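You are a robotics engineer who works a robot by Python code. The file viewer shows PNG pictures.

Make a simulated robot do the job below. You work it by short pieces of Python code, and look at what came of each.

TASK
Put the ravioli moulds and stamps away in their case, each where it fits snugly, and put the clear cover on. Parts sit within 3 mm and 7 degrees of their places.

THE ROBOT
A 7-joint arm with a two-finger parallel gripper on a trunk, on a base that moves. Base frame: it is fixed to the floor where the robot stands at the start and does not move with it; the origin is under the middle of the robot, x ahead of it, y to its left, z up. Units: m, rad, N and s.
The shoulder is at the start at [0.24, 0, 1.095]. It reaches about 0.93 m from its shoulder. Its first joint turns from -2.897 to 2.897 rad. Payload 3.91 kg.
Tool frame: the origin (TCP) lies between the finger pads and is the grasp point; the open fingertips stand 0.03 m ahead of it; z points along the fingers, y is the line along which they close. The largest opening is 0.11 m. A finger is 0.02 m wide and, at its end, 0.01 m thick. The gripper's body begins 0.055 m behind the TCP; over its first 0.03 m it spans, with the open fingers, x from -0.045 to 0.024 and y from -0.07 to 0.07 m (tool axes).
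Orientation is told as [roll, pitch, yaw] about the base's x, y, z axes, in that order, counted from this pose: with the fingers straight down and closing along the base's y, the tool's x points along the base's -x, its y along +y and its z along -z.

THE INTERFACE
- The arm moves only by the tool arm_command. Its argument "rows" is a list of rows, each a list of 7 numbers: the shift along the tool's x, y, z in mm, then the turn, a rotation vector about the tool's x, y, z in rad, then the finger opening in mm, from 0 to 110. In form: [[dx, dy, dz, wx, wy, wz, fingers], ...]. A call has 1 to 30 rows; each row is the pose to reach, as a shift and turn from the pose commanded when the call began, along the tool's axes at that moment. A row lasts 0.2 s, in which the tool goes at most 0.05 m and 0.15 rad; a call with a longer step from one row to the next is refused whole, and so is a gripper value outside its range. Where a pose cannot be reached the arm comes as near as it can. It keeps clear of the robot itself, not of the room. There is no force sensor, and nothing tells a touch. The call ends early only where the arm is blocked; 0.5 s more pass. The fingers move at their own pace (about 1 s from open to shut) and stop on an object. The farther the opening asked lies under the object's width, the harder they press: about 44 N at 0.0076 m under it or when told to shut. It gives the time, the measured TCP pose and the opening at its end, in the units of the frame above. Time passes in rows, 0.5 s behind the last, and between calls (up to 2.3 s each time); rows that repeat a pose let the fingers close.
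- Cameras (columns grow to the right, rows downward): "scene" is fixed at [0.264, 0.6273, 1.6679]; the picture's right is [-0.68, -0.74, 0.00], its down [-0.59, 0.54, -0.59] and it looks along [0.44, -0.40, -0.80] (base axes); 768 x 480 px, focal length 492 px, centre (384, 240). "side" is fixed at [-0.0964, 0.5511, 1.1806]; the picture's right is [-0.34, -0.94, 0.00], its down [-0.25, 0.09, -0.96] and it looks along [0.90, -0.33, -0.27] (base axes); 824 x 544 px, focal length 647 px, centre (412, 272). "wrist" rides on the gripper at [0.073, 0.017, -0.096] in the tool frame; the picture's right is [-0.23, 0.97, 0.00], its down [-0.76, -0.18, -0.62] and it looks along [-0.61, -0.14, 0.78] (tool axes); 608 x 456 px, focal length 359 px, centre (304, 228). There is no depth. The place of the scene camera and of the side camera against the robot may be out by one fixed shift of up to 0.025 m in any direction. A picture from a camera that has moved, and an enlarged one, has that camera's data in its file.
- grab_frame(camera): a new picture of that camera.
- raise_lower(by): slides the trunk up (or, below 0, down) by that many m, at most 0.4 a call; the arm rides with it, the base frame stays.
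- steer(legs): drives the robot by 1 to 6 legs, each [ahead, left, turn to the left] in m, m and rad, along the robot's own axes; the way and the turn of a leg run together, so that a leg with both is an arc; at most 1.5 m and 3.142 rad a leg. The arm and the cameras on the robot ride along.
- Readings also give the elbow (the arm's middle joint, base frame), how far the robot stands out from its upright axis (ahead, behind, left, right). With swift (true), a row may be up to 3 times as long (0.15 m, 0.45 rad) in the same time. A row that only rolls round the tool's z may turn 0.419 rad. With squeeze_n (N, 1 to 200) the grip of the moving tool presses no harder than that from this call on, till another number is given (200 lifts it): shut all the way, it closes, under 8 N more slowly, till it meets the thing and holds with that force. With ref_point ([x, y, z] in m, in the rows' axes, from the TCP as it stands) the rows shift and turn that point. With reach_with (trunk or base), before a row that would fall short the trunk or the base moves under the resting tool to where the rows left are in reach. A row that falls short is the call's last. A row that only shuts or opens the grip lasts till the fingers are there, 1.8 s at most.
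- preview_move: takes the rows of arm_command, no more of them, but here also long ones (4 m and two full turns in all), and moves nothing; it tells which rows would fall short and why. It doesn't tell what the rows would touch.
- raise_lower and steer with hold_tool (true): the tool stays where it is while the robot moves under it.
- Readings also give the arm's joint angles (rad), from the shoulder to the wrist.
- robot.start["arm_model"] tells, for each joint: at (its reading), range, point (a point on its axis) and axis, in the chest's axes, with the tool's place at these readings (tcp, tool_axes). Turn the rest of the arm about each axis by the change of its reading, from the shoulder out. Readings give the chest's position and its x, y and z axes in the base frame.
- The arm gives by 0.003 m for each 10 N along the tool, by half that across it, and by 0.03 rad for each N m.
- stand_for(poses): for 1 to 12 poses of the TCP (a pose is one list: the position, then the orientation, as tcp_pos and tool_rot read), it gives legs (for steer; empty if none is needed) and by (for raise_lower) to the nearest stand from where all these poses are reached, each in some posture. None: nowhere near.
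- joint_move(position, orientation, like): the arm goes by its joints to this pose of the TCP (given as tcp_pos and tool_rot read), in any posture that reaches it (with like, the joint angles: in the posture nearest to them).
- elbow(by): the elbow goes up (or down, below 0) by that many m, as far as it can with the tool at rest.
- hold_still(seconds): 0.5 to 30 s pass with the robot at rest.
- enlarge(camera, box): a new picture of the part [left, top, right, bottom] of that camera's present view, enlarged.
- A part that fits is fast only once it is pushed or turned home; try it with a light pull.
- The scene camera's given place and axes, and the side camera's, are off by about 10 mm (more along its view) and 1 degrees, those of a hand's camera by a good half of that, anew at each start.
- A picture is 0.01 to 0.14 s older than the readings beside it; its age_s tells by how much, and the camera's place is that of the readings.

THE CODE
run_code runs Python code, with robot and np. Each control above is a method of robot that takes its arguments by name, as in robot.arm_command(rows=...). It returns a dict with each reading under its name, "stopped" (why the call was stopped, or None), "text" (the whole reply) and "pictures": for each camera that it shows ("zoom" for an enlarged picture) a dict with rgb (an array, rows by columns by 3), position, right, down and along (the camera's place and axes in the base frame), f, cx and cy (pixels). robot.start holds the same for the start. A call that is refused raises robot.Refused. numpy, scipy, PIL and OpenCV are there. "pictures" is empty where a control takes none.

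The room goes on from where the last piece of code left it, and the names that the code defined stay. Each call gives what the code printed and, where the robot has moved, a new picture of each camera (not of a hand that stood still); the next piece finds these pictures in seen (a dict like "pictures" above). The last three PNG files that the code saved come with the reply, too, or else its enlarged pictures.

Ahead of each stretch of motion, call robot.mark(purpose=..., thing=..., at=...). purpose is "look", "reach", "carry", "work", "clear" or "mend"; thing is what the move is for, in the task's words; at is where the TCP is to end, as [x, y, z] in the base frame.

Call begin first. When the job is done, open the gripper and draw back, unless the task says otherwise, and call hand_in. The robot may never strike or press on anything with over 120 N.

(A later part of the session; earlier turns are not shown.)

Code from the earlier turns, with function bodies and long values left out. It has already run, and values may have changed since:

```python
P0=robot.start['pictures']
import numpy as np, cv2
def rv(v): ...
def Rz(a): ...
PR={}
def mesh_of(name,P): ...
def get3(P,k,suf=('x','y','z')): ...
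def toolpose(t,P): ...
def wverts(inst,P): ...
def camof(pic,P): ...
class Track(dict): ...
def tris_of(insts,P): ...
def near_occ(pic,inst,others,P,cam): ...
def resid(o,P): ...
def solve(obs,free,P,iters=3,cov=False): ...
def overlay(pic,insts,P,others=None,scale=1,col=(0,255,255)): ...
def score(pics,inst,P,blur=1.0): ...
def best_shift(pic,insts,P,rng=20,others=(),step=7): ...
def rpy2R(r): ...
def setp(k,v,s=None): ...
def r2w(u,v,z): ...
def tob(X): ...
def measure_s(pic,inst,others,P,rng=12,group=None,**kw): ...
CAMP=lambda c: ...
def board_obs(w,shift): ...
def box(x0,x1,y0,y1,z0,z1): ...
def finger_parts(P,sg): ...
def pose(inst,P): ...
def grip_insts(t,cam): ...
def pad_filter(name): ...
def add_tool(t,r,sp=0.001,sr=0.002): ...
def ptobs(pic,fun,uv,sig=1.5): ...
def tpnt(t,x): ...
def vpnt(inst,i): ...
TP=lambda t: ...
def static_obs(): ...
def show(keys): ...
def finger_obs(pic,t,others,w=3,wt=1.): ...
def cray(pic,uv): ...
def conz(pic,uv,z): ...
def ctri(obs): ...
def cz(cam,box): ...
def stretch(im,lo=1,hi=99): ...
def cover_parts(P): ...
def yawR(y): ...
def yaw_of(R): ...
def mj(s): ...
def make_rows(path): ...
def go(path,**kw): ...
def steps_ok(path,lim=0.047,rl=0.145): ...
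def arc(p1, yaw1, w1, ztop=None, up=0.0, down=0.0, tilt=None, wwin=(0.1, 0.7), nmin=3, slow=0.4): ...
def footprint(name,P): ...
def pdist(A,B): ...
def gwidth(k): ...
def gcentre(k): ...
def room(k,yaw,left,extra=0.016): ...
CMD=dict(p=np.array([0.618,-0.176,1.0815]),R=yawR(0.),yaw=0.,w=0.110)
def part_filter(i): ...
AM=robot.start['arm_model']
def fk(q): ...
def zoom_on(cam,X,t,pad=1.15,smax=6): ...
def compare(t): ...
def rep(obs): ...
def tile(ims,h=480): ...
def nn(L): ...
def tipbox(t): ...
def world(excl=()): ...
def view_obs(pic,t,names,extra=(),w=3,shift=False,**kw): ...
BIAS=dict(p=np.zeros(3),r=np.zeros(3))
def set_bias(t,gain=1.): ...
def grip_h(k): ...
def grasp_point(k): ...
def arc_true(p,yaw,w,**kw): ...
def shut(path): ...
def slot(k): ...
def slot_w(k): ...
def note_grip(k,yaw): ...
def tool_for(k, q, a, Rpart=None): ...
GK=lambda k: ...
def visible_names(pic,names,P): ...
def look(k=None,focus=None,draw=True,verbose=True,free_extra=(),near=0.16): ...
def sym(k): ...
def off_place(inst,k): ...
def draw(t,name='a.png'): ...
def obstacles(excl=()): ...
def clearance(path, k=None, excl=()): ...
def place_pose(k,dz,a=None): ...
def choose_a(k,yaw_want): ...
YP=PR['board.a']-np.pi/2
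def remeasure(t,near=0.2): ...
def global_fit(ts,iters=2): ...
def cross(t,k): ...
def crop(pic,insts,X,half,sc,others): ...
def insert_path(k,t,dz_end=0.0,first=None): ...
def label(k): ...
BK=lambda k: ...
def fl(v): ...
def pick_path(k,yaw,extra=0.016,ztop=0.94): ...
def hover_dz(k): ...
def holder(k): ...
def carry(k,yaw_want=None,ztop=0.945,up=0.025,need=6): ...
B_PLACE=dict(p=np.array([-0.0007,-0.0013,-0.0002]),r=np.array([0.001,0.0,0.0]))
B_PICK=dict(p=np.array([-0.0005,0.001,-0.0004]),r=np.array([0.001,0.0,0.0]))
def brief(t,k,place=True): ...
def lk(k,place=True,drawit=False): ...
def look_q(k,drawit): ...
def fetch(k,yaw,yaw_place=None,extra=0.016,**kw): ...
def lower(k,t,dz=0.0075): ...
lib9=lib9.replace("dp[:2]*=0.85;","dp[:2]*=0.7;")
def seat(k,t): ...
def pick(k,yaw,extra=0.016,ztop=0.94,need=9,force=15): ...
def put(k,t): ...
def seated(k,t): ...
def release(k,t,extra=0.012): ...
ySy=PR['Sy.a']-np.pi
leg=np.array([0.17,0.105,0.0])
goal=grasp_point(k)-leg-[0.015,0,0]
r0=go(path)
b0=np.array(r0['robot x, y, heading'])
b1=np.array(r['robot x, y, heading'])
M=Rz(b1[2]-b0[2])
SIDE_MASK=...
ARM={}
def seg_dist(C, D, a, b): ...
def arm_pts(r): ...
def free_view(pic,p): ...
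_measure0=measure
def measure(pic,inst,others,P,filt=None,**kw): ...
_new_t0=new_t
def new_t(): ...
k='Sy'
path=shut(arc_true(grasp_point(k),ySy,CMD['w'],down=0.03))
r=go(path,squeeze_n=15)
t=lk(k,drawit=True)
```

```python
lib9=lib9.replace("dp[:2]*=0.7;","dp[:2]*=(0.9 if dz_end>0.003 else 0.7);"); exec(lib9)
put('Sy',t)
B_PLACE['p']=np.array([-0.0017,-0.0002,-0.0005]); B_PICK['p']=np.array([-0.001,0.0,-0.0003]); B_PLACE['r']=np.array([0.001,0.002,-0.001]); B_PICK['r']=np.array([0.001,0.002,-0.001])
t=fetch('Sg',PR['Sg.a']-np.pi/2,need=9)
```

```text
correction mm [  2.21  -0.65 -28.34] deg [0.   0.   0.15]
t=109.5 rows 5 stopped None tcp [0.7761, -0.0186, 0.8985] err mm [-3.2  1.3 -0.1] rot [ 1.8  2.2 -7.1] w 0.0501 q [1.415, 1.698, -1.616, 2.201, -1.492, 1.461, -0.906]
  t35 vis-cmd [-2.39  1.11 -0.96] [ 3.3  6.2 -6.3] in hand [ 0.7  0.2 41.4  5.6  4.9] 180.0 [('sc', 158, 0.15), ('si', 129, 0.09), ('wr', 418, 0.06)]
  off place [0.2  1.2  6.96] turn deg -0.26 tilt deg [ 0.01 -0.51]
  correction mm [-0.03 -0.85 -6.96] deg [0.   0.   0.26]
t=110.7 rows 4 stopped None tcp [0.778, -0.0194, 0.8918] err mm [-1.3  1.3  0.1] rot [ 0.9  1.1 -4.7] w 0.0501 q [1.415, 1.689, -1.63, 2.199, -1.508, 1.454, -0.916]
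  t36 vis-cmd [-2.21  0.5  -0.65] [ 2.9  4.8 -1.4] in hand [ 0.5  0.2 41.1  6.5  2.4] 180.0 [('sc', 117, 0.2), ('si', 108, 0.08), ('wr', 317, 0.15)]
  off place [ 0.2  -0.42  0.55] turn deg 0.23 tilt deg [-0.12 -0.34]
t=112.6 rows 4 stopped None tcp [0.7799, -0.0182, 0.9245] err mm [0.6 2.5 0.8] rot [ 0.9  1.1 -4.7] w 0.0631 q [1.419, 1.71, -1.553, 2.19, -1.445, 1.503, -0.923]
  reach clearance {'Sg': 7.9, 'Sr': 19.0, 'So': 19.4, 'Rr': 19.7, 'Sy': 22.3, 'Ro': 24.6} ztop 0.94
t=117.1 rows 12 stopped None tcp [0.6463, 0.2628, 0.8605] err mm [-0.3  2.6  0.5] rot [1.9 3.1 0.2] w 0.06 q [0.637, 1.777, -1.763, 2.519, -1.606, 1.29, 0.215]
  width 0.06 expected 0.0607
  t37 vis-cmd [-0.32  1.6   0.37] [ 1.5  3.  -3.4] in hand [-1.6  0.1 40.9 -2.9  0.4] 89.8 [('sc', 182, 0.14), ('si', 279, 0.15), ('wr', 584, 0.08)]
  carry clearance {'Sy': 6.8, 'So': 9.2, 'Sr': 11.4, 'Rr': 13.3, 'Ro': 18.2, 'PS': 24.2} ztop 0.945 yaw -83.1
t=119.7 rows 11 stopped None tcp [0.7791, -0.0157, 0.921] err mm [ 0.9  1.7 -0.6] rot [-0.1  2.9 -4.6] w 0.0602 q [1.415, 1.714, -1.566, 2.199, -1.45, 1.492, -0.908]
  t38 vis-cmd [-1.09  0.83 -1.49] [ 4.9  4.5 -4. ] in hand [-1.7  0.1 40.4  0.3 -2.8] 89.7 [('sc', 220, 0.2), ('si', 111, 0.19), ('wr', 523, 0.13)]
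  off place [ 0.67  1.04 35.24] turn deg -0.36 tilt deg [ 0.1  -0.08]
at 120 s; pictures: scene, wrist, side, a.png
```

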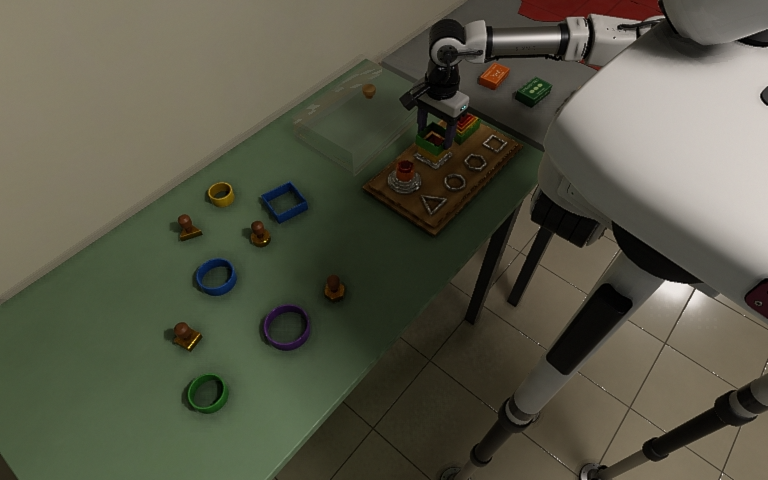

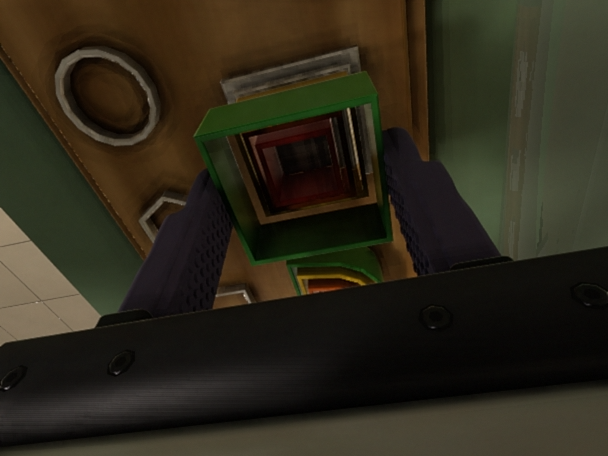

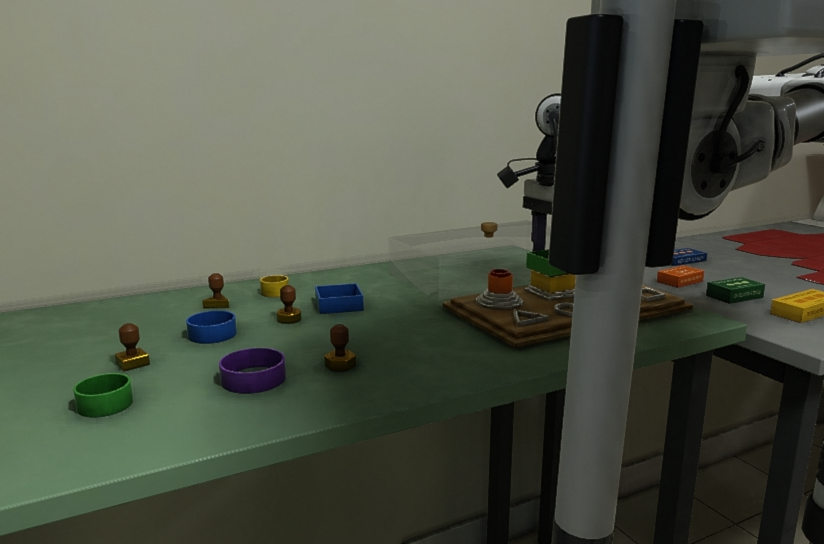

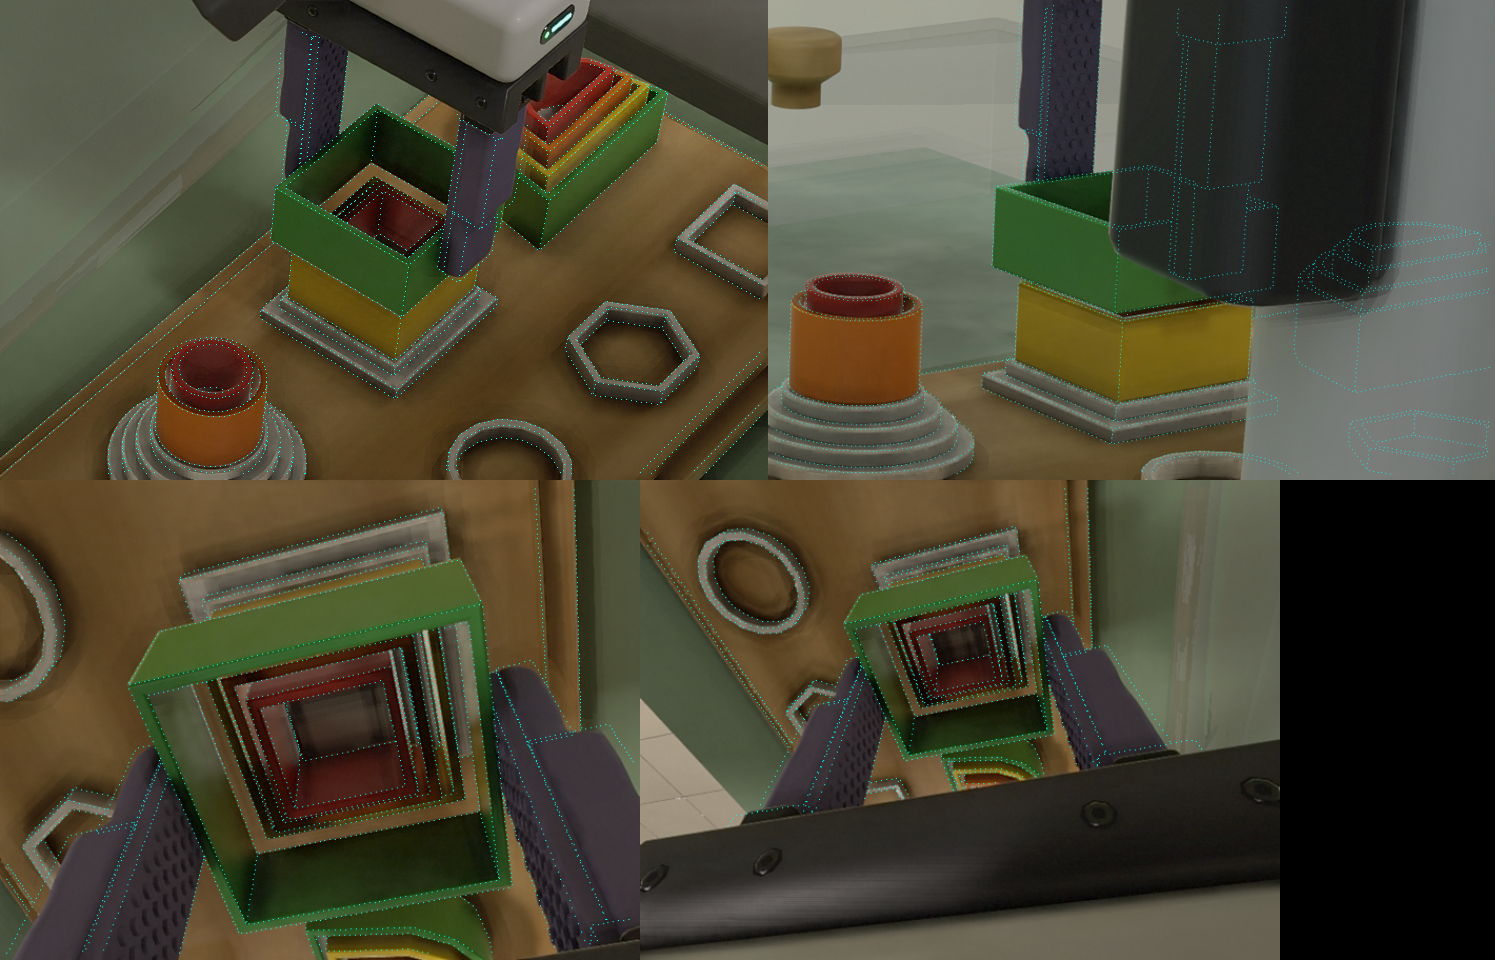

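```python
put('Sg',t)
B_PLACE['p']=np.array([-0.0017,0.0006,-0.0007]); B_PICK['p']=np.array([-0.0005,0.0005,-0.0001]); B_PLACE['r']=np.array([0.002,0.003,-0.003]); B_PICK['r']=np.array([0.001,0.003,-0.003])
t=fetch('Sb',PR['Sb.a']-np.pi,need=12,up=0.035)
```

```text
correction mm [ -0.5   -1.   -27.74] deg [0.   0.   0.36]
t=121.0 rows 5 stopped None tcp [0.7772, -0.0171, 0.8939] err mm [-0.5  1.3  0.1] rot [-0.4  4.9 -1.9] w 0.0602 q [1.412, 1.682, -1.628, 2.204, -1.511, 1.461, -0.911]
  t39 vis-cmd [-1.38  0.84 -1.35] [ 4.4  5.6 -1.6] in hand [-1.2  0.2 40.2  4.3  6.5] 89.9 [('sc', 185, 0.16), ('si', 125, 0.1), ('wr', 449, 0.13)]
  off place [-0.17  0.58  7.85] turn deg 0.36 tilt deg [-0.06 -0.59]
  correction mm [ 0.17 -0.39 -7.85] deg [ 0.    0.   -0.36]
t=122.1 rows 4 stopped None tcp [0.7766, -0.018, 0.8857] err mm [-1.3  0.8 -0.3] rot [-0.3  4.9 -3.6] w 0.0602 q [1.414, 1.674, -1.634, 2.204, -1.524, 1.461, -0.902]
  t40 vis-cmd [-1.83  0.86 -0.47] [ 3.2  5.7 -4.1] in hand [-1.4  0.2 40.3  4.7 -0.9] 89.8 [('sc', 131, 0.17), ('si', 123, 0.09), ('wr', 365, 0.11)]
  off place [-0.47  0.03  0.78] turn deg -0.21 tilt deg [-0.07 -0.1 ]
t=124.0 rows 4 stopped None tcp [0.7776, -0.0169, 0.9229] err mm [-0.3  1.9 -0.7] rot [-0.3  4.9 -3.6] w 0.0728 q [1.421, 1.719, -1.546, 2.199, -1.435, 1.504, -0.913]
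  reach clearance {'Sb': 7.9, 'cover': 16.7, 'Rr': 19.7, 'So': 21.6, 'Sr': 22.2, 'Sy': 23.6, 'Ro': 24.7} ztop 0.94
t=128.4 rows 13 stopped None tcp [0.8997, 0.3115, 0.8604] err mm [0.9 0.4 0.6] rot [ 1.   3.  -1.3] w 0.0701 q [0.422, 1.674, -1.74, 1.677, -1.484, 1.391, -0.213]
  width 0.0701 expected 0.0708
  t41 vis-cmd [ 0.14 -0.24  0.04] [2.9 4.2 0.8] in hand [ 0.6  0.1 40.2 -1.  -0.9] 179.8 [('sc', 229, 0.13), ('si', 252, 0.12), ('wr', 607, 0.07)]
  carry clearance {'Sg': 6.6, 'Sy': 9.7, 'So': 13.4, 'Sr': 16.7, 'cover': 16.9, 'Rr': 19.2, 'Ro': 24.1, 'PS': 24.1} ztop 0.951 yaw -83.0
t=131.2 rows 12 stopped None tcp [0.7788, -0.017, 0.9169] err mm [0.4 3.4 0.8] rot [ 0.9  3.9 -4.7] w 0.0701 q [1.421, 1.696, -1.559, 2.199, -1.463, 1.506, -0.915]
  t42 vis-cmd [-1.63  1.74 -0.13] [ 6.5  3.3 -3.6] in hand [ 0.6  0.1 39.9  3.9 -3.1] 179.7 [('sc', 266, 0.24), ('si', 135, 0.26), ('wr', 612, 0.12)]
  off place [ 0.18  1.33 36.59] turn deg -0.08 tilt deg [-0.24 -0.08]
at 131 s; pictures: scene, wrist, side, a.png
```

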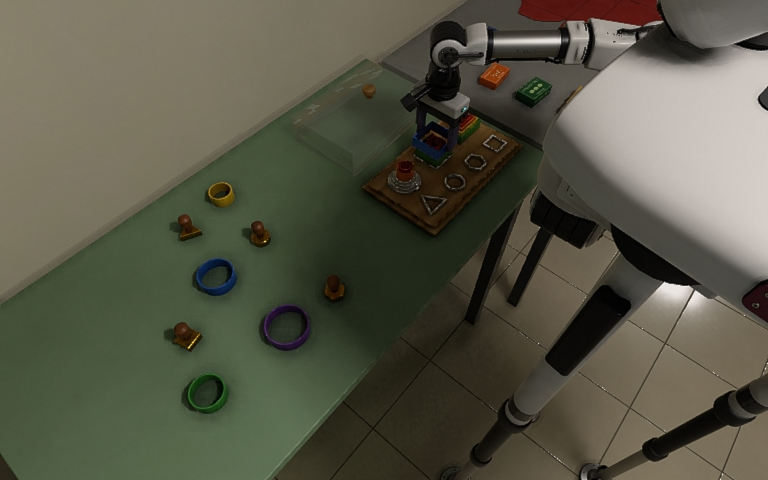

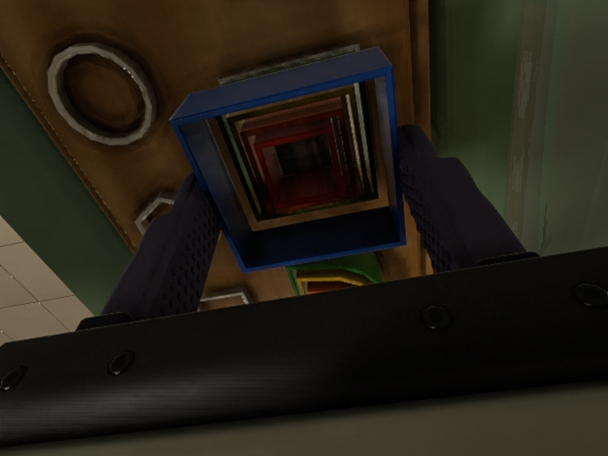

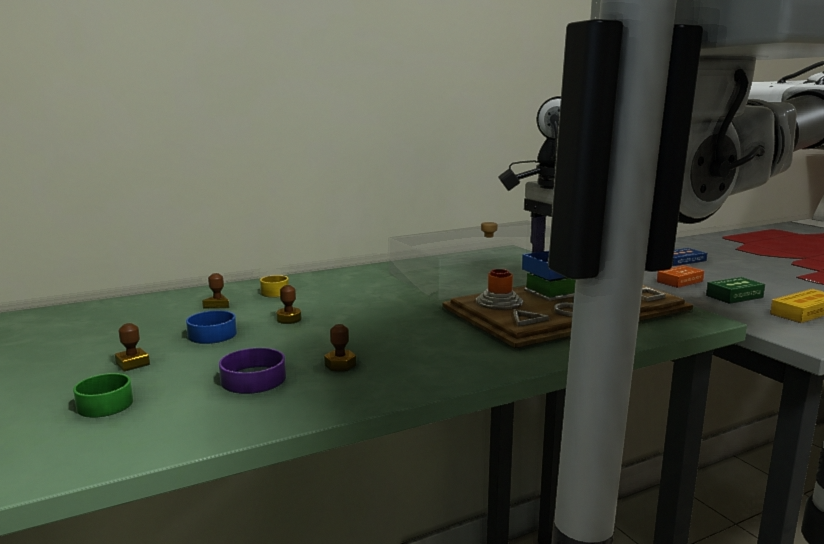

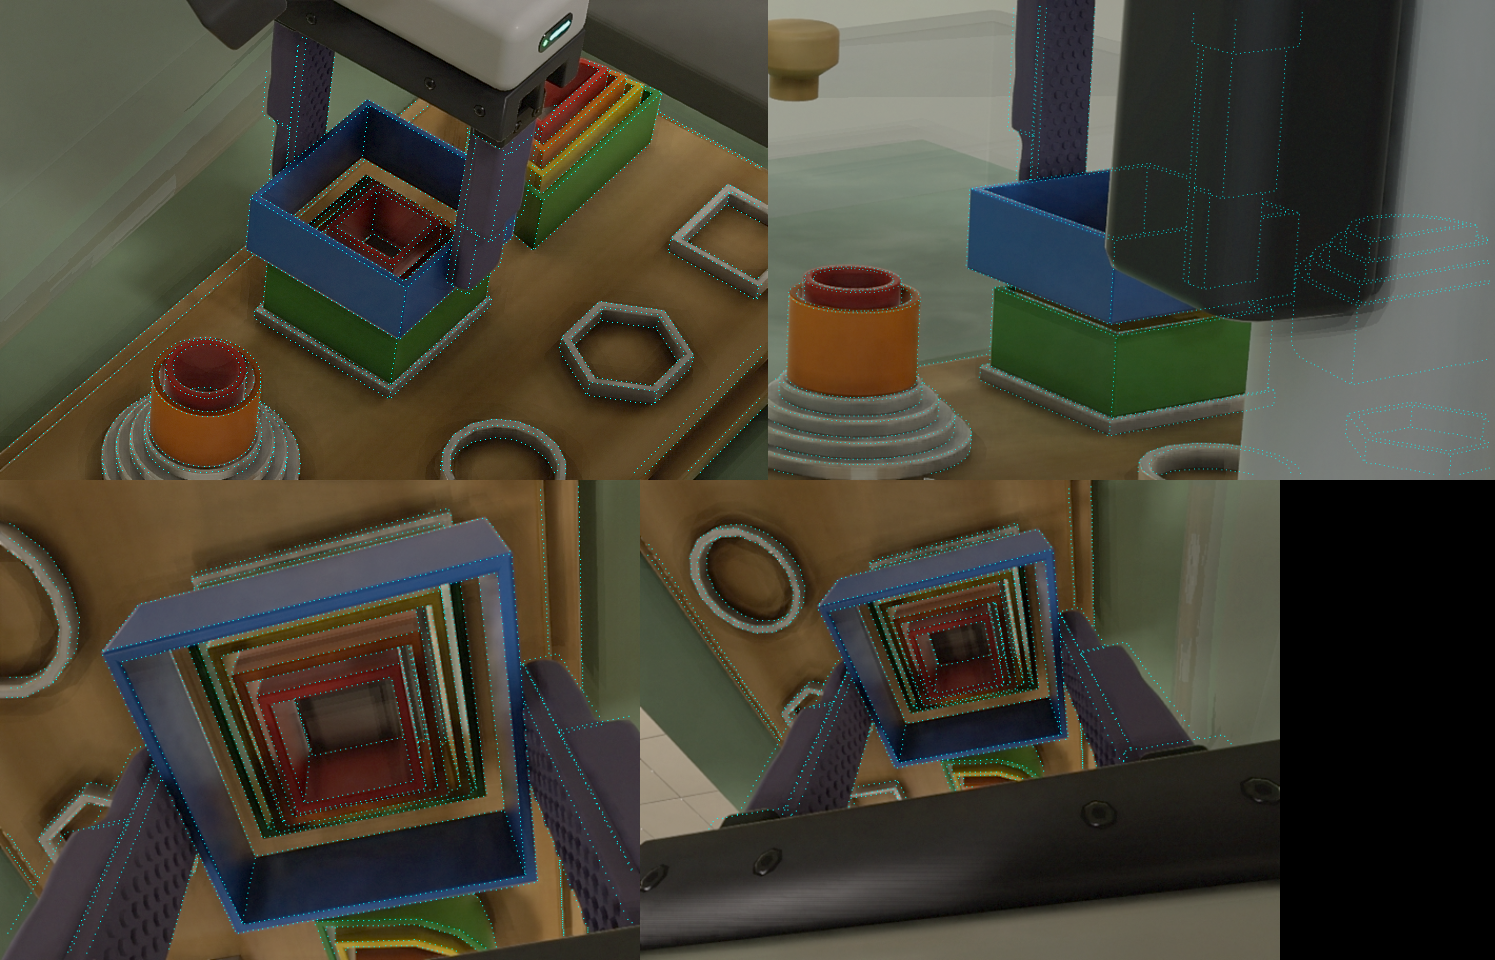

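```python
put('Sb',t)
B_PLACE['p']=np.array([-0.0017,0.001,-0.0006])
t=fetch('Ry',YP,need=12,up=0.035)
```

```text
correction mm [ -0.02  -1.21 -29.09] deg [0.   0.   0.08]
t=132.5 rows 5 stopped None tcp [0.7782, -0.0192, 0.8873] err mm [-0.2  2.4  0.3] rot [ 0.9  3.9 -6. ] w 0.0701 q [1.419, 1.663, -1.628, 2.201, -1.531, 1.47, -0.911]
  t43 vis-cmd [-1.63  1.15 -1.23] [ 4.9  3.4 -6.3] in hand [ 1.   0.1 39.4  3.1  7.2] 180.0 [('sc', 218, 0.27), ('si', 136, 0.11), ('wr', 485, 0.17)]
  off place [-0.05 -0.11  6.98] turn deg 0.06 tilt deg [-0.18 -0.58]
  correction mm [ 0.03  0.08 -6.98] deg [ 0.    0.   -0.06]
t=133.6 rows 4 stopped None tcp [0.7772, -0.0205, 0.8806] err mm [-1.2  1.   0.5] rot [ 0.9  3.9 -5. ] w 0.0701 q [1.417, 1.656, -1.642, 2.201, -1.545, 1.463, -0.911]
  t44 vis-cmd [-1.59  1.19 -0.34] [ 3.5  3.5 -5.3] in hand [ 0.7  0.4 39.6  8.1 -3.6] 179.8 [('sc', 114, 0.31), ('si', 128, 0.12), ('wr', 398, 0.12)]
  off place [ 0.29 -0.42  0.69] turn deg -0.08 tilt deg [-0.44  0.12]
t=135.2 rows 4 stopped None tcp [0.7762, -0.0199, 0.9252] err mm [-2.2  1.6  1.4] rot [ 1.1  1.9 -5. ] w 0.0834 q [1.429, 1.709, -1.543, 2.197, -1.443, 1.511, -0.923]
  reach clearance {'Ry': 8.0, 'cover': 16.7, 'Rr': 21.5, 'Sr': 23.6, 'Ro': 24.8, 'So': 24.9} ztop 0.94
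t=140.5 rows 16 stopped None tcp [1.0071, 0.3997, 0.8582] err mm [-0.2  0.6 -1.6] rot [-0.9  1.8 -4.6] w 0.0474 q [0.019, 1.593, -1.716, 0.97, -1.471, 1.466, -0.744]
  width 0.0474 expected 0.0488
  t45 vis-cmd [ 0.91  0.11 -1.29] [-1.6  2.8 -5.9] in hand [ 0.8  0.1 38.7 -1.5  1.7] 83.0 [('sc', 95, 0.14), ('si', 93, 0.13), ('wr', 492, 0.08)]
  carry clearance {'Ro': 6.7, 'Rr': 9.6, 'cover': 20.1, 'PR': 24.6} ztop 0.945 yaw -83.2
t=143.5 rows 13 stopped None tcp [0.7653, 0.0856, 0.9309] err mm [-0.9  2.5  1.5] rot [-0.9  1.6 -4.6] w 0.0474 q [1.208, 1.738, -1.527, 2.297, -1.417, 1.494, -0.6]
  t46 vis-cmd [-1.29  1.5   0.12] [ 4.3  2.8 -2.6] in hand [ 1.   0.1 38.  -3.1  1.9] 83.7 [('sc', 140, 0.23), ('si', 119, 0.21), ('wr', 343, 0.15)]
  off place [ 0.5   0.77 37.23] turn deg 0.0 tilt deg [ 0.15 -0.24]
at 144 s; pictures: scene, wrist, side, a.png
```

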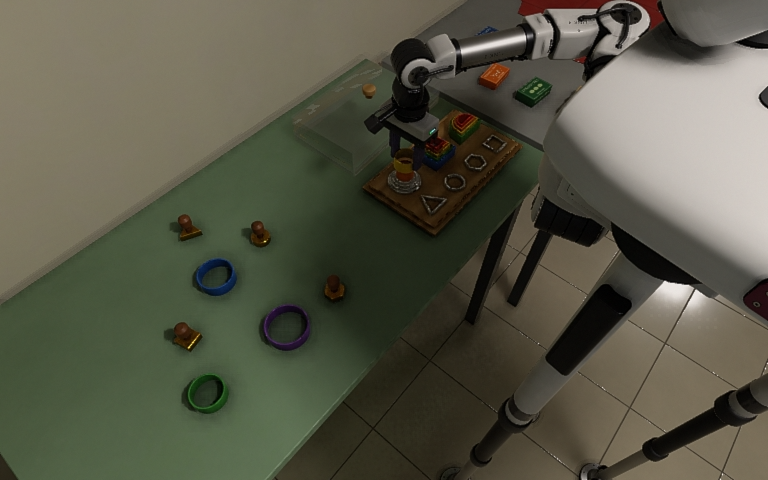

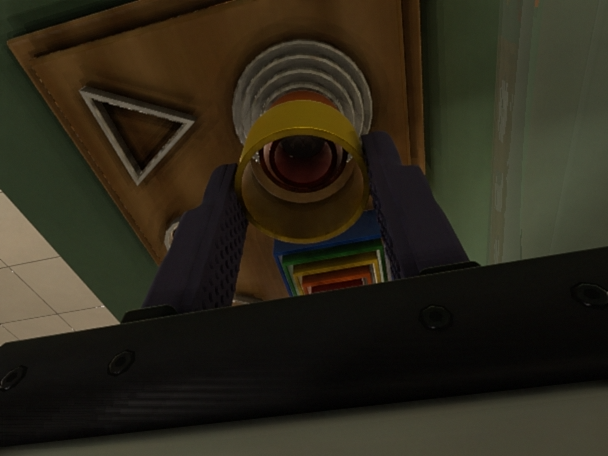

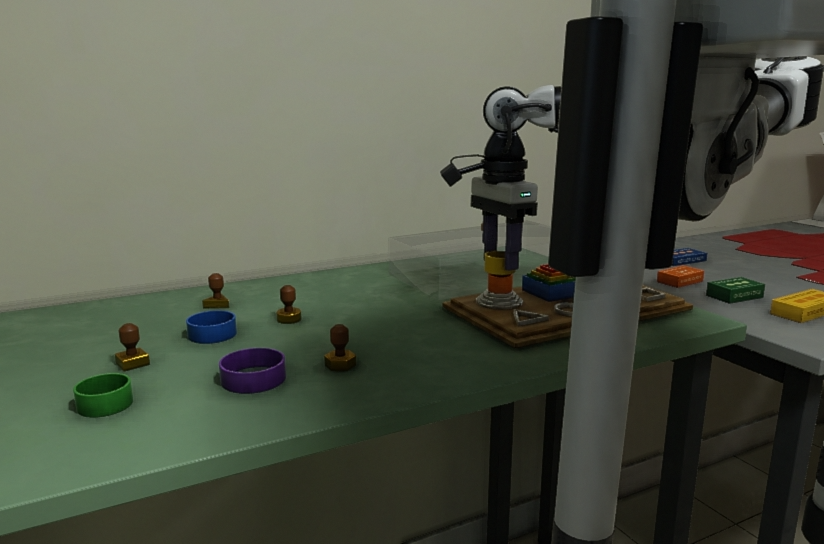

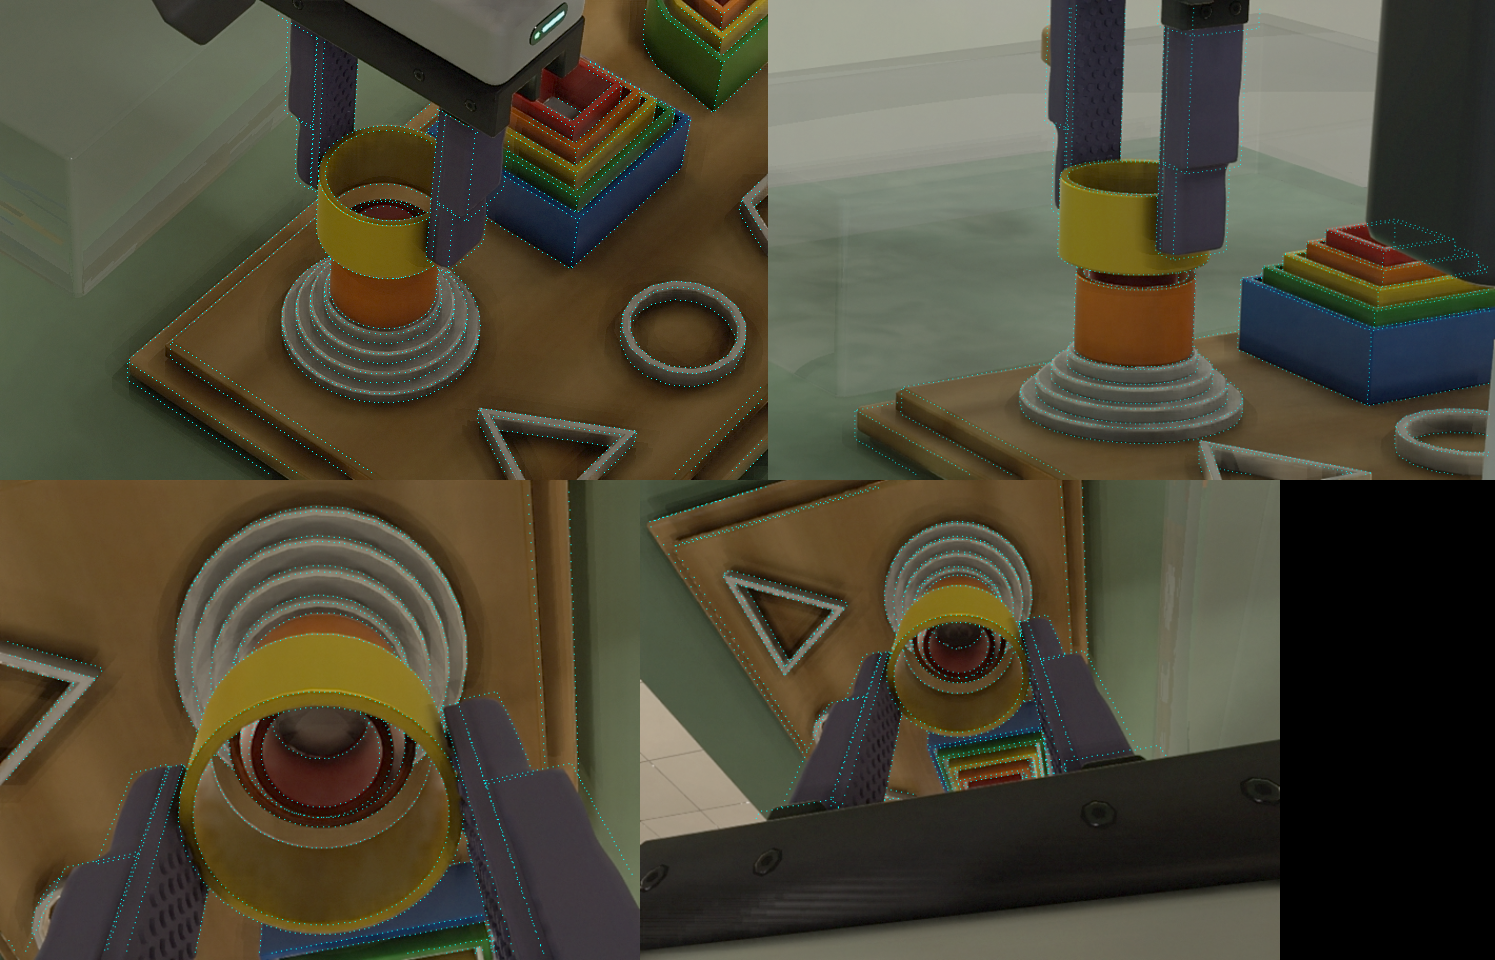

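```python
put('Ry',t)
t=fetch('Rg',YP,need=12,up=0.03)
```

```text
correction mm [ -0.37  -0.74 -29.73] deg [0. 0. 0.]
t=145.1 rows 6 stopped None tcp [0.7644, 0.084, 0.9] err mm [-1.4  1.7  0.3] rot [-0.9  1.6 -4.6] w 0.0474 q [1.203, 1.689, -1.604, 2.304, -1.504, 1.468, -0.59]
  t47 vis-cmd [-1.61  1.42 -0.59] [ 2.7  5.1 -4. ] in hand [ 1.1  0.1 38.2 -4.   5.4] 83.7 [('sc', 122, 0.14), ('si', 98, 0.13), ('wr', 319, 0.09)]
  off place [-0.35  0.12  6.6 ] turn deg 0.0 tilt deg [ 0.34 -0.36]
  correction mm [ 0.25 -0.06 -6.6 ] deg [0. 0. 0.]
t=146.2 rows 4 stopped None tcp [0.7656, 0.0844, 0.8933] err mm [-0.4  2.1  0.2] rot [ 2.   3.  -5.6] w 0.0474 q [1.201, 1.681, -1.62, 2.302, -1.52, 1.461, -0.592]
  t48 vis-cmd [-1.18  0.94 -0.23] [ 2.3  5.9 -4.4] in hand [ 1.1  0.2 38.2 -3.1  3.7] 84.1 [('sc', 90, 0.17), ('si', 88, 0.16), ('wr', 274, 0.09)]
  off place [ 0.29 -0.56  0.3 ] turn deg 0.0 tilt deg [ 0.34 -0.25]
t=147.6 rows 4 stopped None tcp [0.7651, 0.0855, 0.9283] err mm [-0.9  3.2 -0.4] rot [ 2.   3.  -5.6] w 0.0603 q [1.21, 1.724, -1.531, 2.297, -1.429, 1.499, -0.602]
  reach clearance {'Rg': 8.0, 'Rr': 19.2, 'Ro': 19.4, 'Ry': 21.7} ztop 0.94
t=153.5 rows 18 stopped None tcp [0.6523, 0.6489, 0.8599] err mm [2.  1.  0.1] rot [ 1.2  1.  -5.6] w 0.058 q [-0.475, 1.663, -1.768, 1.384, -1.443, 1.396, 0.152]
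  width 0.058 expected 0.0588
  t49 vis-cmd [3.17 1.61 0.93] [ 0.3 -0.5 -6. ] in hand [-0.5  0.  41.1 -7.1  0.4] 82.8 [('sc', 73, 0.07), ('si', 250, 0.13), ('wr', 533, 0.06)]
  carry clearance {'Ry': 6.8, 'Rr': 8.4, 'Ro': 9.4, 'PR': 24.1} ztop 0.945 yaw -83.2
t=157.2 rows 17 stopped None tcp [0.7658, 0.0872, 0.9281] err mm [-0.3  2.9  1.2] rot [ 2.   3.  -5.6] w 0.058 q [1.203, 1.728, -1.532, 2.295, -1.428, 1.496, -0.595]
  t50 vis-cmd [-0.53  1.83  0.5 ] [ 5.8  1.4 -2.1] in hand [-0.1  0.3 39.6 -5.   4.3] 83.3 [('sc', 168, 0.18), ('si', 142, 0.17), ('wr', 382, 0.19)]
  off place [ 1.59  1.22 38.4 ] turn deg 0.0 tilt deg [ 0.17 -0.45]
at 157 s; pictures: scene, wrist, side, a.png
```

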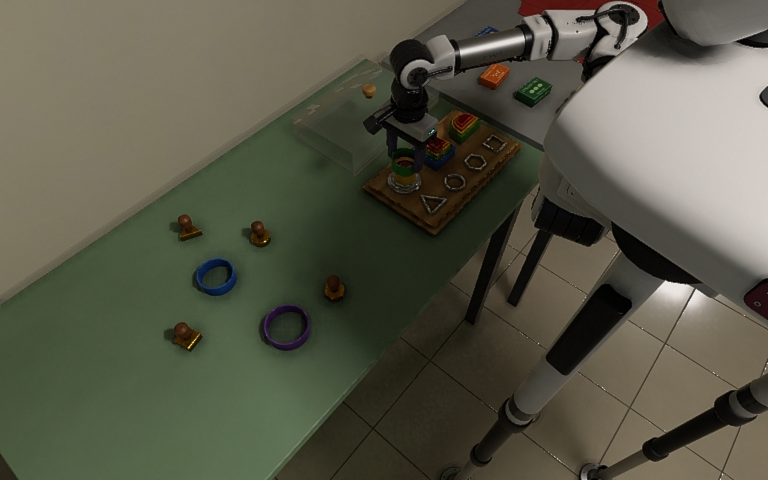

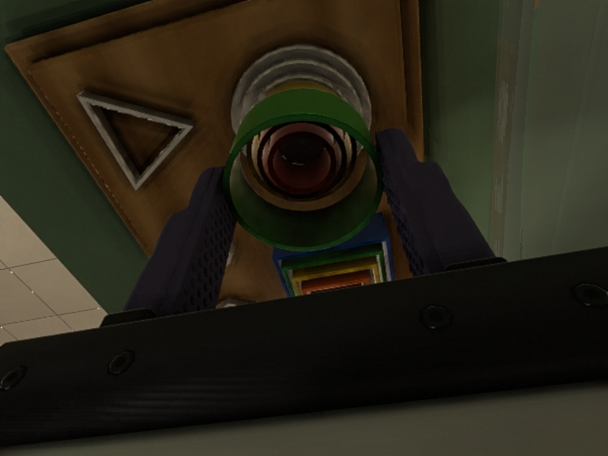

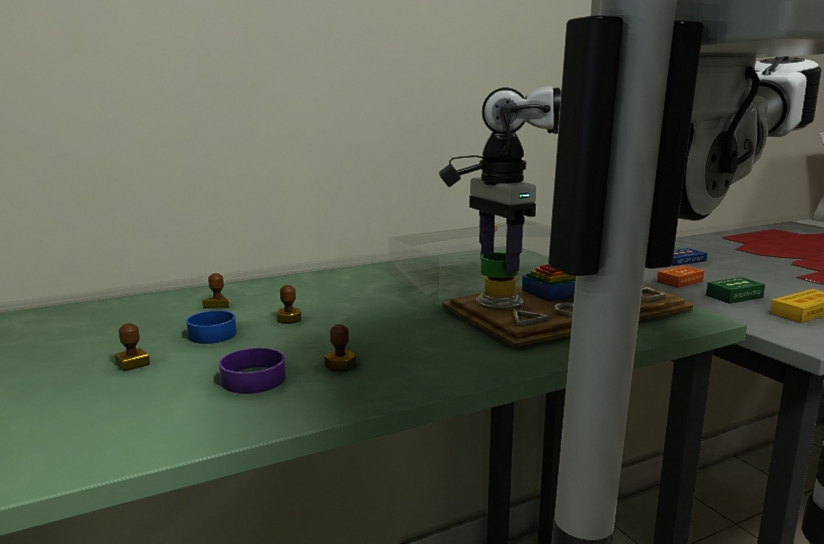

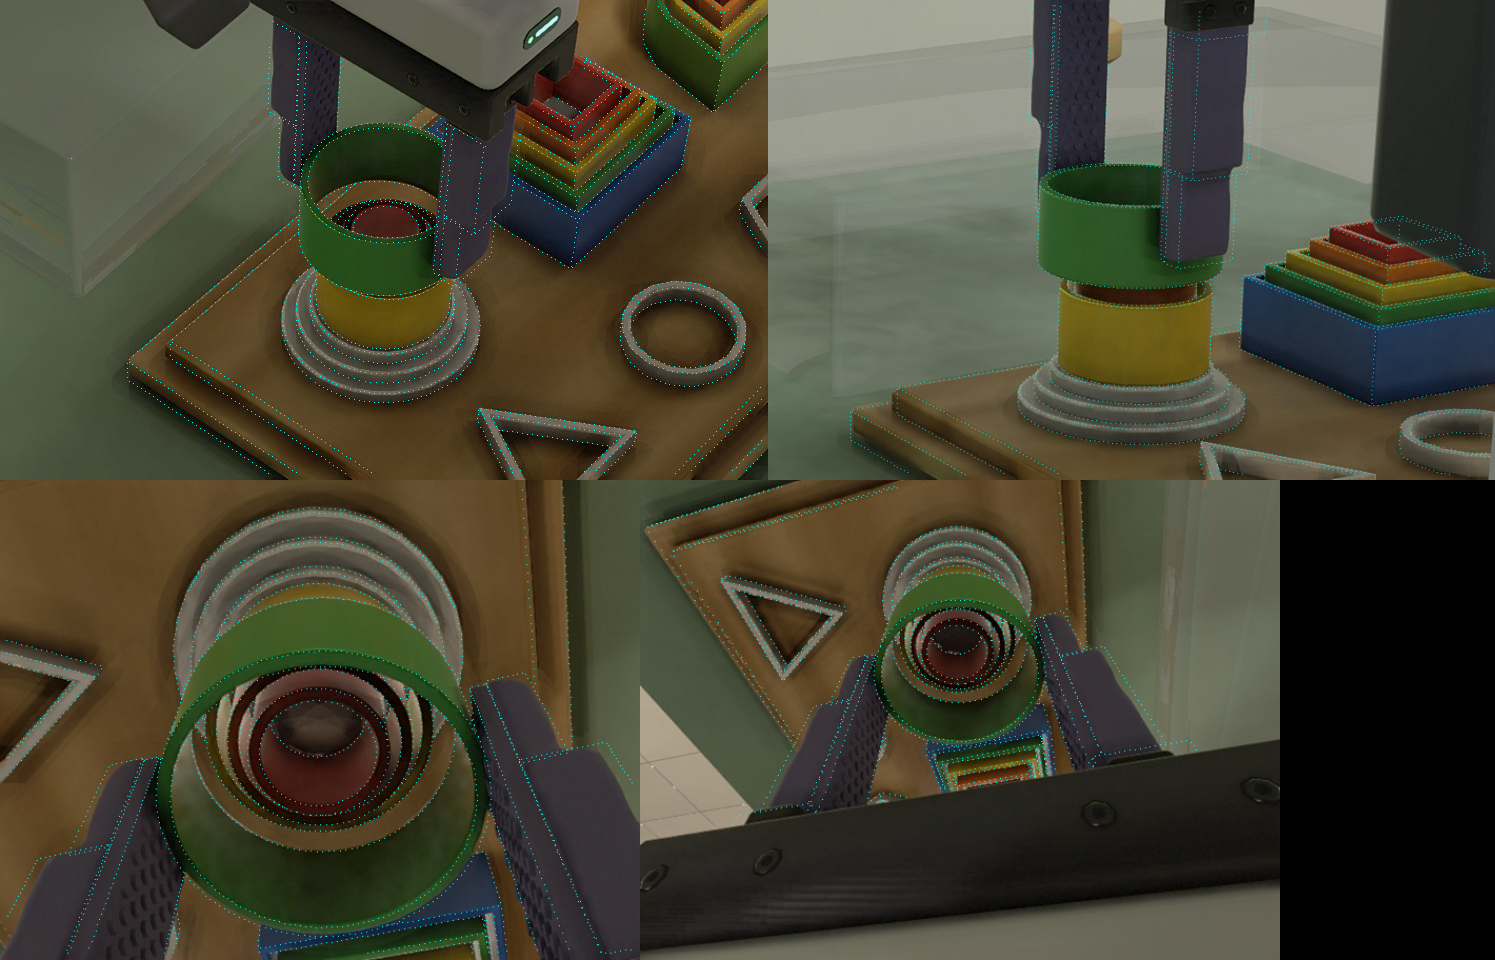

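```python
def bias_at(p):
    d=np.array(p)[:2]-[0.77,0.05]; return dict(p=np.array([-0.0014+0.006*d[1],0.0013-0.006*d[0],-0.0003]),r=np.array([0.001,0.003,-0.0045]))
def fetch(k,yaw,yaw_place=None,extra=0.016,**kw):
    BIAS.update(bias_at(grasp_point(k))); pick(k,yaw,extra); t=lk(k,False)
    BIAS.update(bias_at(slot_w(k))); carry(k,yaw_place,**kw); t=lk(k,drawit=True); return t
put('Rg',t)
t=fetch('Rb',YP,need=12,up=0.035)
```

```text
correction mm [ -1.29  -1.26 -30.9 ] deg [0. 0. 0.]
t=158.9 rows 6 stopped None tcp [0.7628, 0.086, 0.8952] err mm [-2.   2.9 -0.8] rot [ 0.3  0.8 -5.6] w 0.058 q [1.203, 1.695, -1.614, 2.309, -1.511, 1.456, -0.585]
  t51 vis-cmd [-1.98  1.17 -0.54] [ 4.1  0.7 -3.3] in hand [-0.2  0.1 40.2 -6.6  4.6] 84.4 [('sc', 133, 0.2), ('si', 118, 0.15), ('wr', 385, 0.21)]
  off place [-1.49 -0.56  5.83] turn deg 0.0 tilt deg [ 0.23 -0.37]
  correction mm [ 0.99  0.51 -5.83] deg [0. 0. 0.]
t=159.9 rows 4 stopped None tcp [0.7646, 0.0846, 0.8916] err mm [-1.2  1.   1.4] rot [ 2.2  1.  -5.6] w 0.058 q [1.197, 1.688, -1.628, 2.306, -1.524, 1.449, -0.583]
  t52 vis-cmd [-1.72  1.45  0.05] [ 2.3  2.3 -4.1] in hand [-0.3  0.1 41.  -5.9  1.6] 84.2 [('sc', 102, 0.3), ('si', 108, 0.11), ('wr', 293, 0.07)]
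  off place [-0.3  -0.1  -0.15] turn deg 0.0 tilt deg [ 0.29 -0.1 ]
t=161.6 rows 4 stopped None tcp [0.763, 0.0841, 0.9288] err mm [-2.8  0.5  0.1] rot [ 2.2  1.  -5.6] w 0.0711 q [1.213, 1.726, -1.524, 2.302, -1.426, 1.501, -0.597]
  reach clearance {'Rb': 8.1, 'Ro': 20.6, 'Rr': 20.9, 'Ry': 22.2} ztop 0.94
t=166.5 rows 15 stopped None tcp [0.8329, 0.5197, 0.8607] err mm [-0.3  2.5  0.7] rot [-0.5 -1.2 -7.1] w 0.0676 q [-0.084, 1.644, -1.738, 1.405, -1.473, 1.419, -0.211]
  width 0.0676 expected 0.0688
  t53 vis-cmd [0.72 1.49 0.38] [ 1.4 -1.  -7. ] in hand [-0.5  0.1 40.6 -1.1  1.4] 83.9 [('sc', 172, 0.14), ('si', 214, 0.11), ('wr', 562, 0.07)]
  carry clearance {'Rg': 6.7, 'Ry': 9.5, 'Rr': 10.5, 'Ro': 10.9, 'PR': 24.1} ztop 0.945 yaw -83.2
t=169.8 rows 14 stopped None tcp [0.7643, 0.0849, 0.9213] err mm [-1.2  0.9  0.2] rot [ 1.5 -1.  -7.1] w 0.0675 q [1.21, 1.716, -1.541, 2.304, -1.445, 1.496, -0.595]
  t54 vis-cmd [-1.78  0.28 -0.73] [ 3.1 -0.8 -4.1] in hand [-0.5  0.1 40.1 -2.7  2.1] 85.3 [('sc', 199, 0.22), ('si', 169, 0.18), ('wr', 488, 0.17)]
  off place [-0.52 -0.84 35.83] turn deg 0.0 tilt deg [-0.08 -0.21]
at 170 s; pictures: scene, wrist, side, a.png
```

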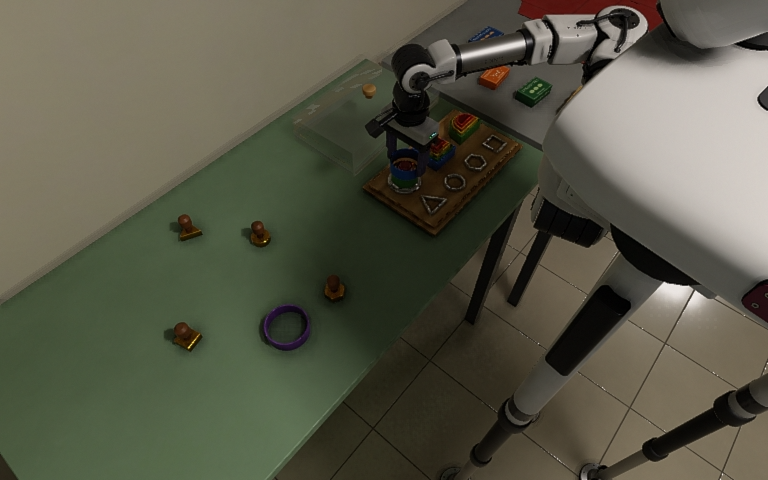

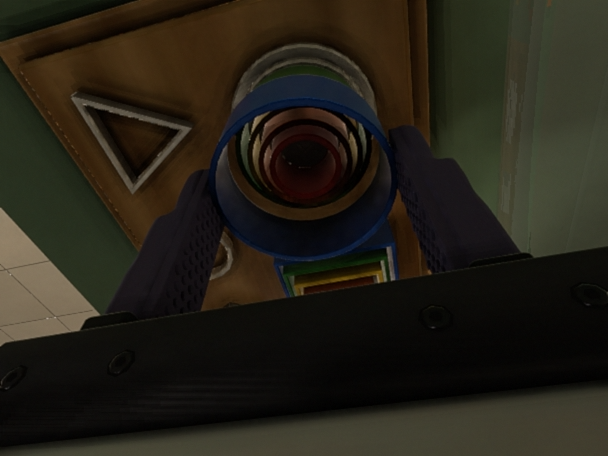

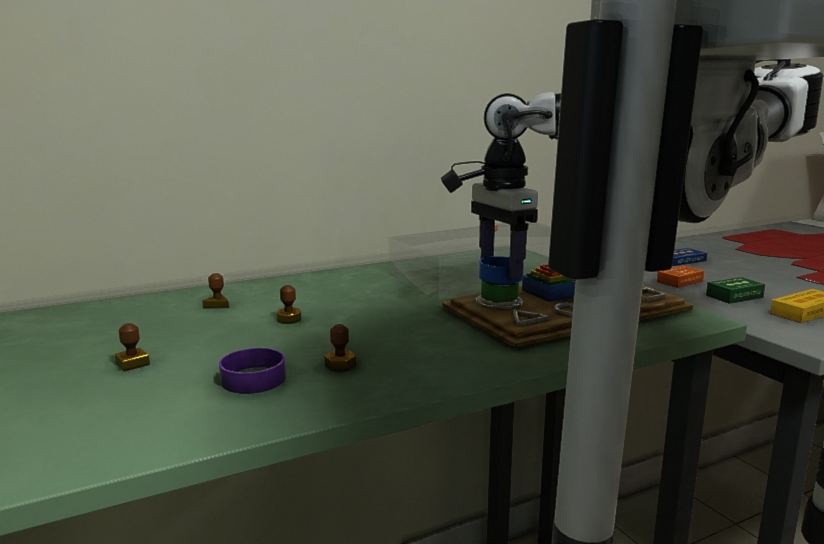

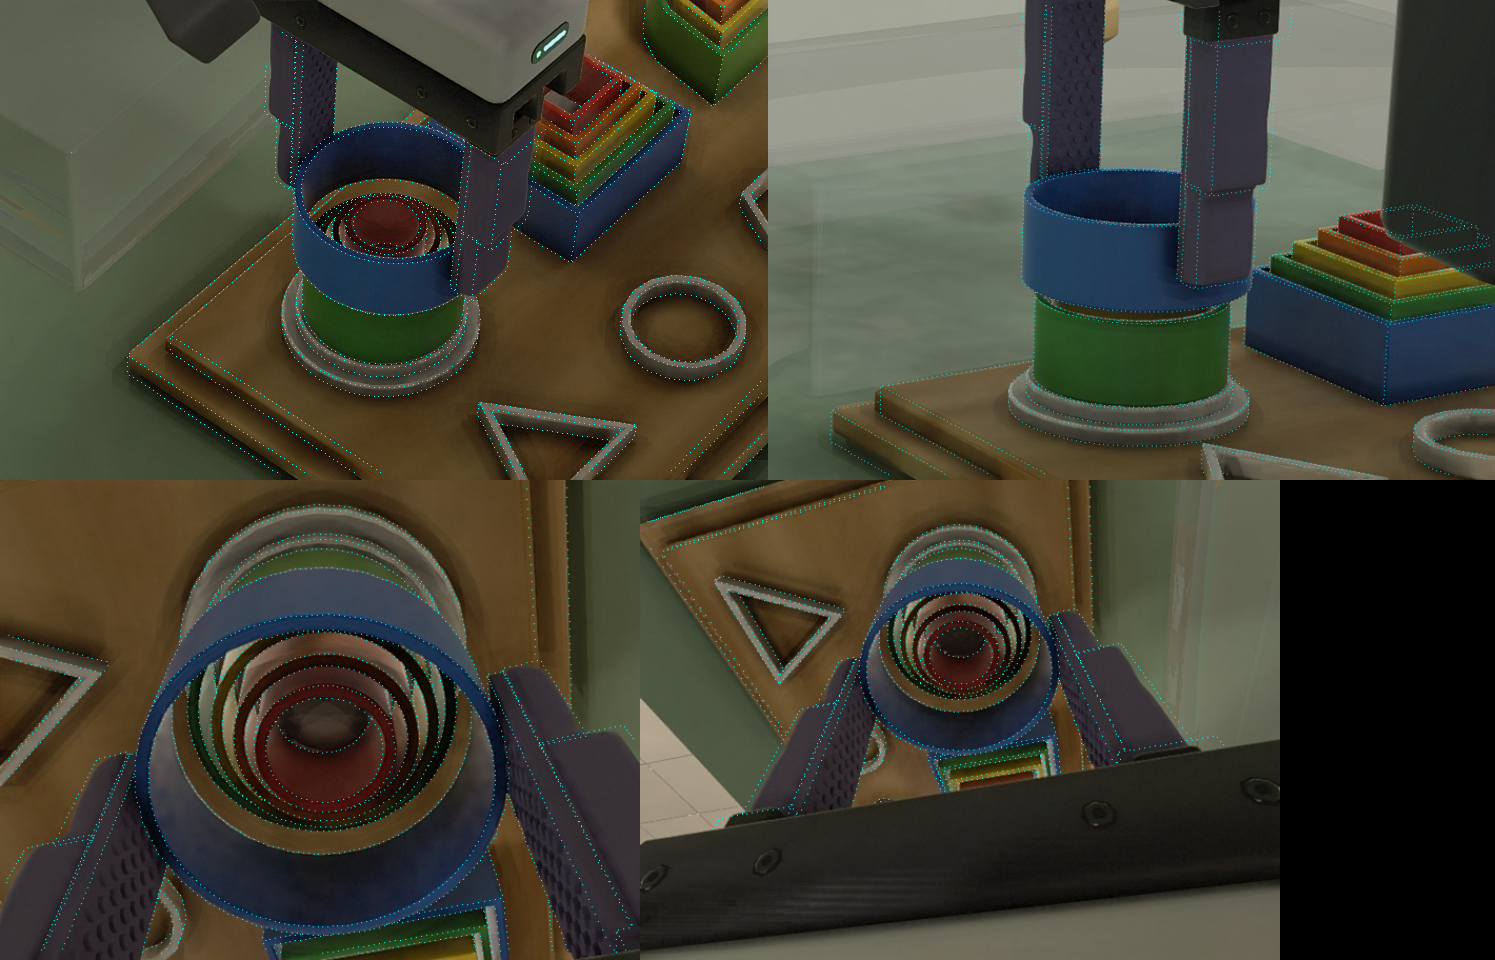

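```python
def lower(k,t,dz=0.008):
    path=insert_path(k,t,dz); go(path); return lk(k)
put('Rb',t)
t=fetch('Rp',YP,need=12,up=0.04)
```

```text
correction mm [  0.38   0.81 -27.83] deg [0. 0. 0.]
t=171.1 rows 5 stopped None tcp [0.7644, 0.0868, 0.8937] err mm [-1.5  2.   0.5] rot [ 1.2  1.  -7.1] w 0.0675 q [1.197, 1.686, -1.613, 2.307, -1.515, 1.461, -0.583]
  t55 vis-cmd [-1.73  0.69 -0.83] [ 1.6  1.  -4.8] in hand [-0.3  0.2 40.  -3.2  4.6] 84.1 [('sc', 164, 0.16), ('si', 123, 0.16), ('wr', 445, 0.13)]
  off place [0.03 0.48 8.  ] turn deg 0.0 tilt deg [ 0.07 -0.28]
  correction mm [ 0.02 -0.33 -8.  ] deg [0. 0. 0.]
t=172.1 rows 4 stopped None tcp [0.7636, 0.086, 0.8853] err mm [-2.3  1.5  0.1] rot [-0.5 -1.2 -7.1] w 0.0675 q [1.197, 1.679, -1.632, 2.307, -1.534, 1.452, -0.581]
  t56 vis-cmd [-1.95  0.8  -0.23] [ 1.3  0.8 -5.7] in hand [-0.2  0.1 39.9 -4.8  4.7] 84.2 [('sc', 126, 0.18), ('si', 109, 0.12), ('wr', 349, 0.15)]
  off place [-0.24  0.31  0.67] turn deg 0.0 tilt deg [ 0.15 -0.27]
t=173.6 rows 4 stopped None tcp [0.7642, 0.0853, 0.9276] err mm [-1.7  0.8 -0.8] rot [ 1.5 -1.  -7.1] w 0.0805 q [1.21, 1.728, -1.525, 2.3, -1.426, 1.499, -0.595]
  reach clearance {'Rp': 8.1, 'Ro': 24.9, 'Ry': 24.9} ztop 0.94
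t=178.8 rows 14 stopped None tcp [0.6589, 0.4807, 0.8591] err mm [ 1.7  0.9 -0.9] rot [ 0.4 -0.1 -2.1] w 0.0777 q [-0.021, 1.717, -1.756, 1.979, -1.51, 1.344, 0.286]
  width 0.0777 expected 0.0789
  t57 vis-cmd [ 1.02  1.71 -0.99] [-1.1  1.6 -3.2] in hand [ 0.4  0.1 39.4 -3.8  0.4] 83.2 [('sc', 169, 0.1), ('si', 319, 0.15), ('wr', 576, 0.11)]
  carry clearance {'Rb': 6.7, 'Rg': 9.6, 'Rr': 10.0, 'Ry': 12.6, 'Ro': 14.1, 'PR': 24.1} ztop 0.945 yaw -83.2
t=182.1 rows 14 stopped None tcp [0.7643, 0.0821, 0.915] err mm [-1.3 -1.   0.1] rot [ 0.3  0.9 -0.1] w 0.0777 q [1.211, 1.707, -1.559, 2.304, -1.463, 1.487, -0.606]
  t58 vis-cmd [-1.71 -0.29 -0.78] [0.4 0.7 3.2] in hand [ 0.6  0.1 38.9 -3.7  2.6] 84.2 [('sc', 219, 0.17), ('si', 209, 0.21), ('wr', 535, 0.12)]
  off place [-0.55 -1.37 35.73] turn deg 0.0 tilt deg [ 0.08 -0.1 ]
at 182 s; pictures: scene, wrist, side, a.png
```

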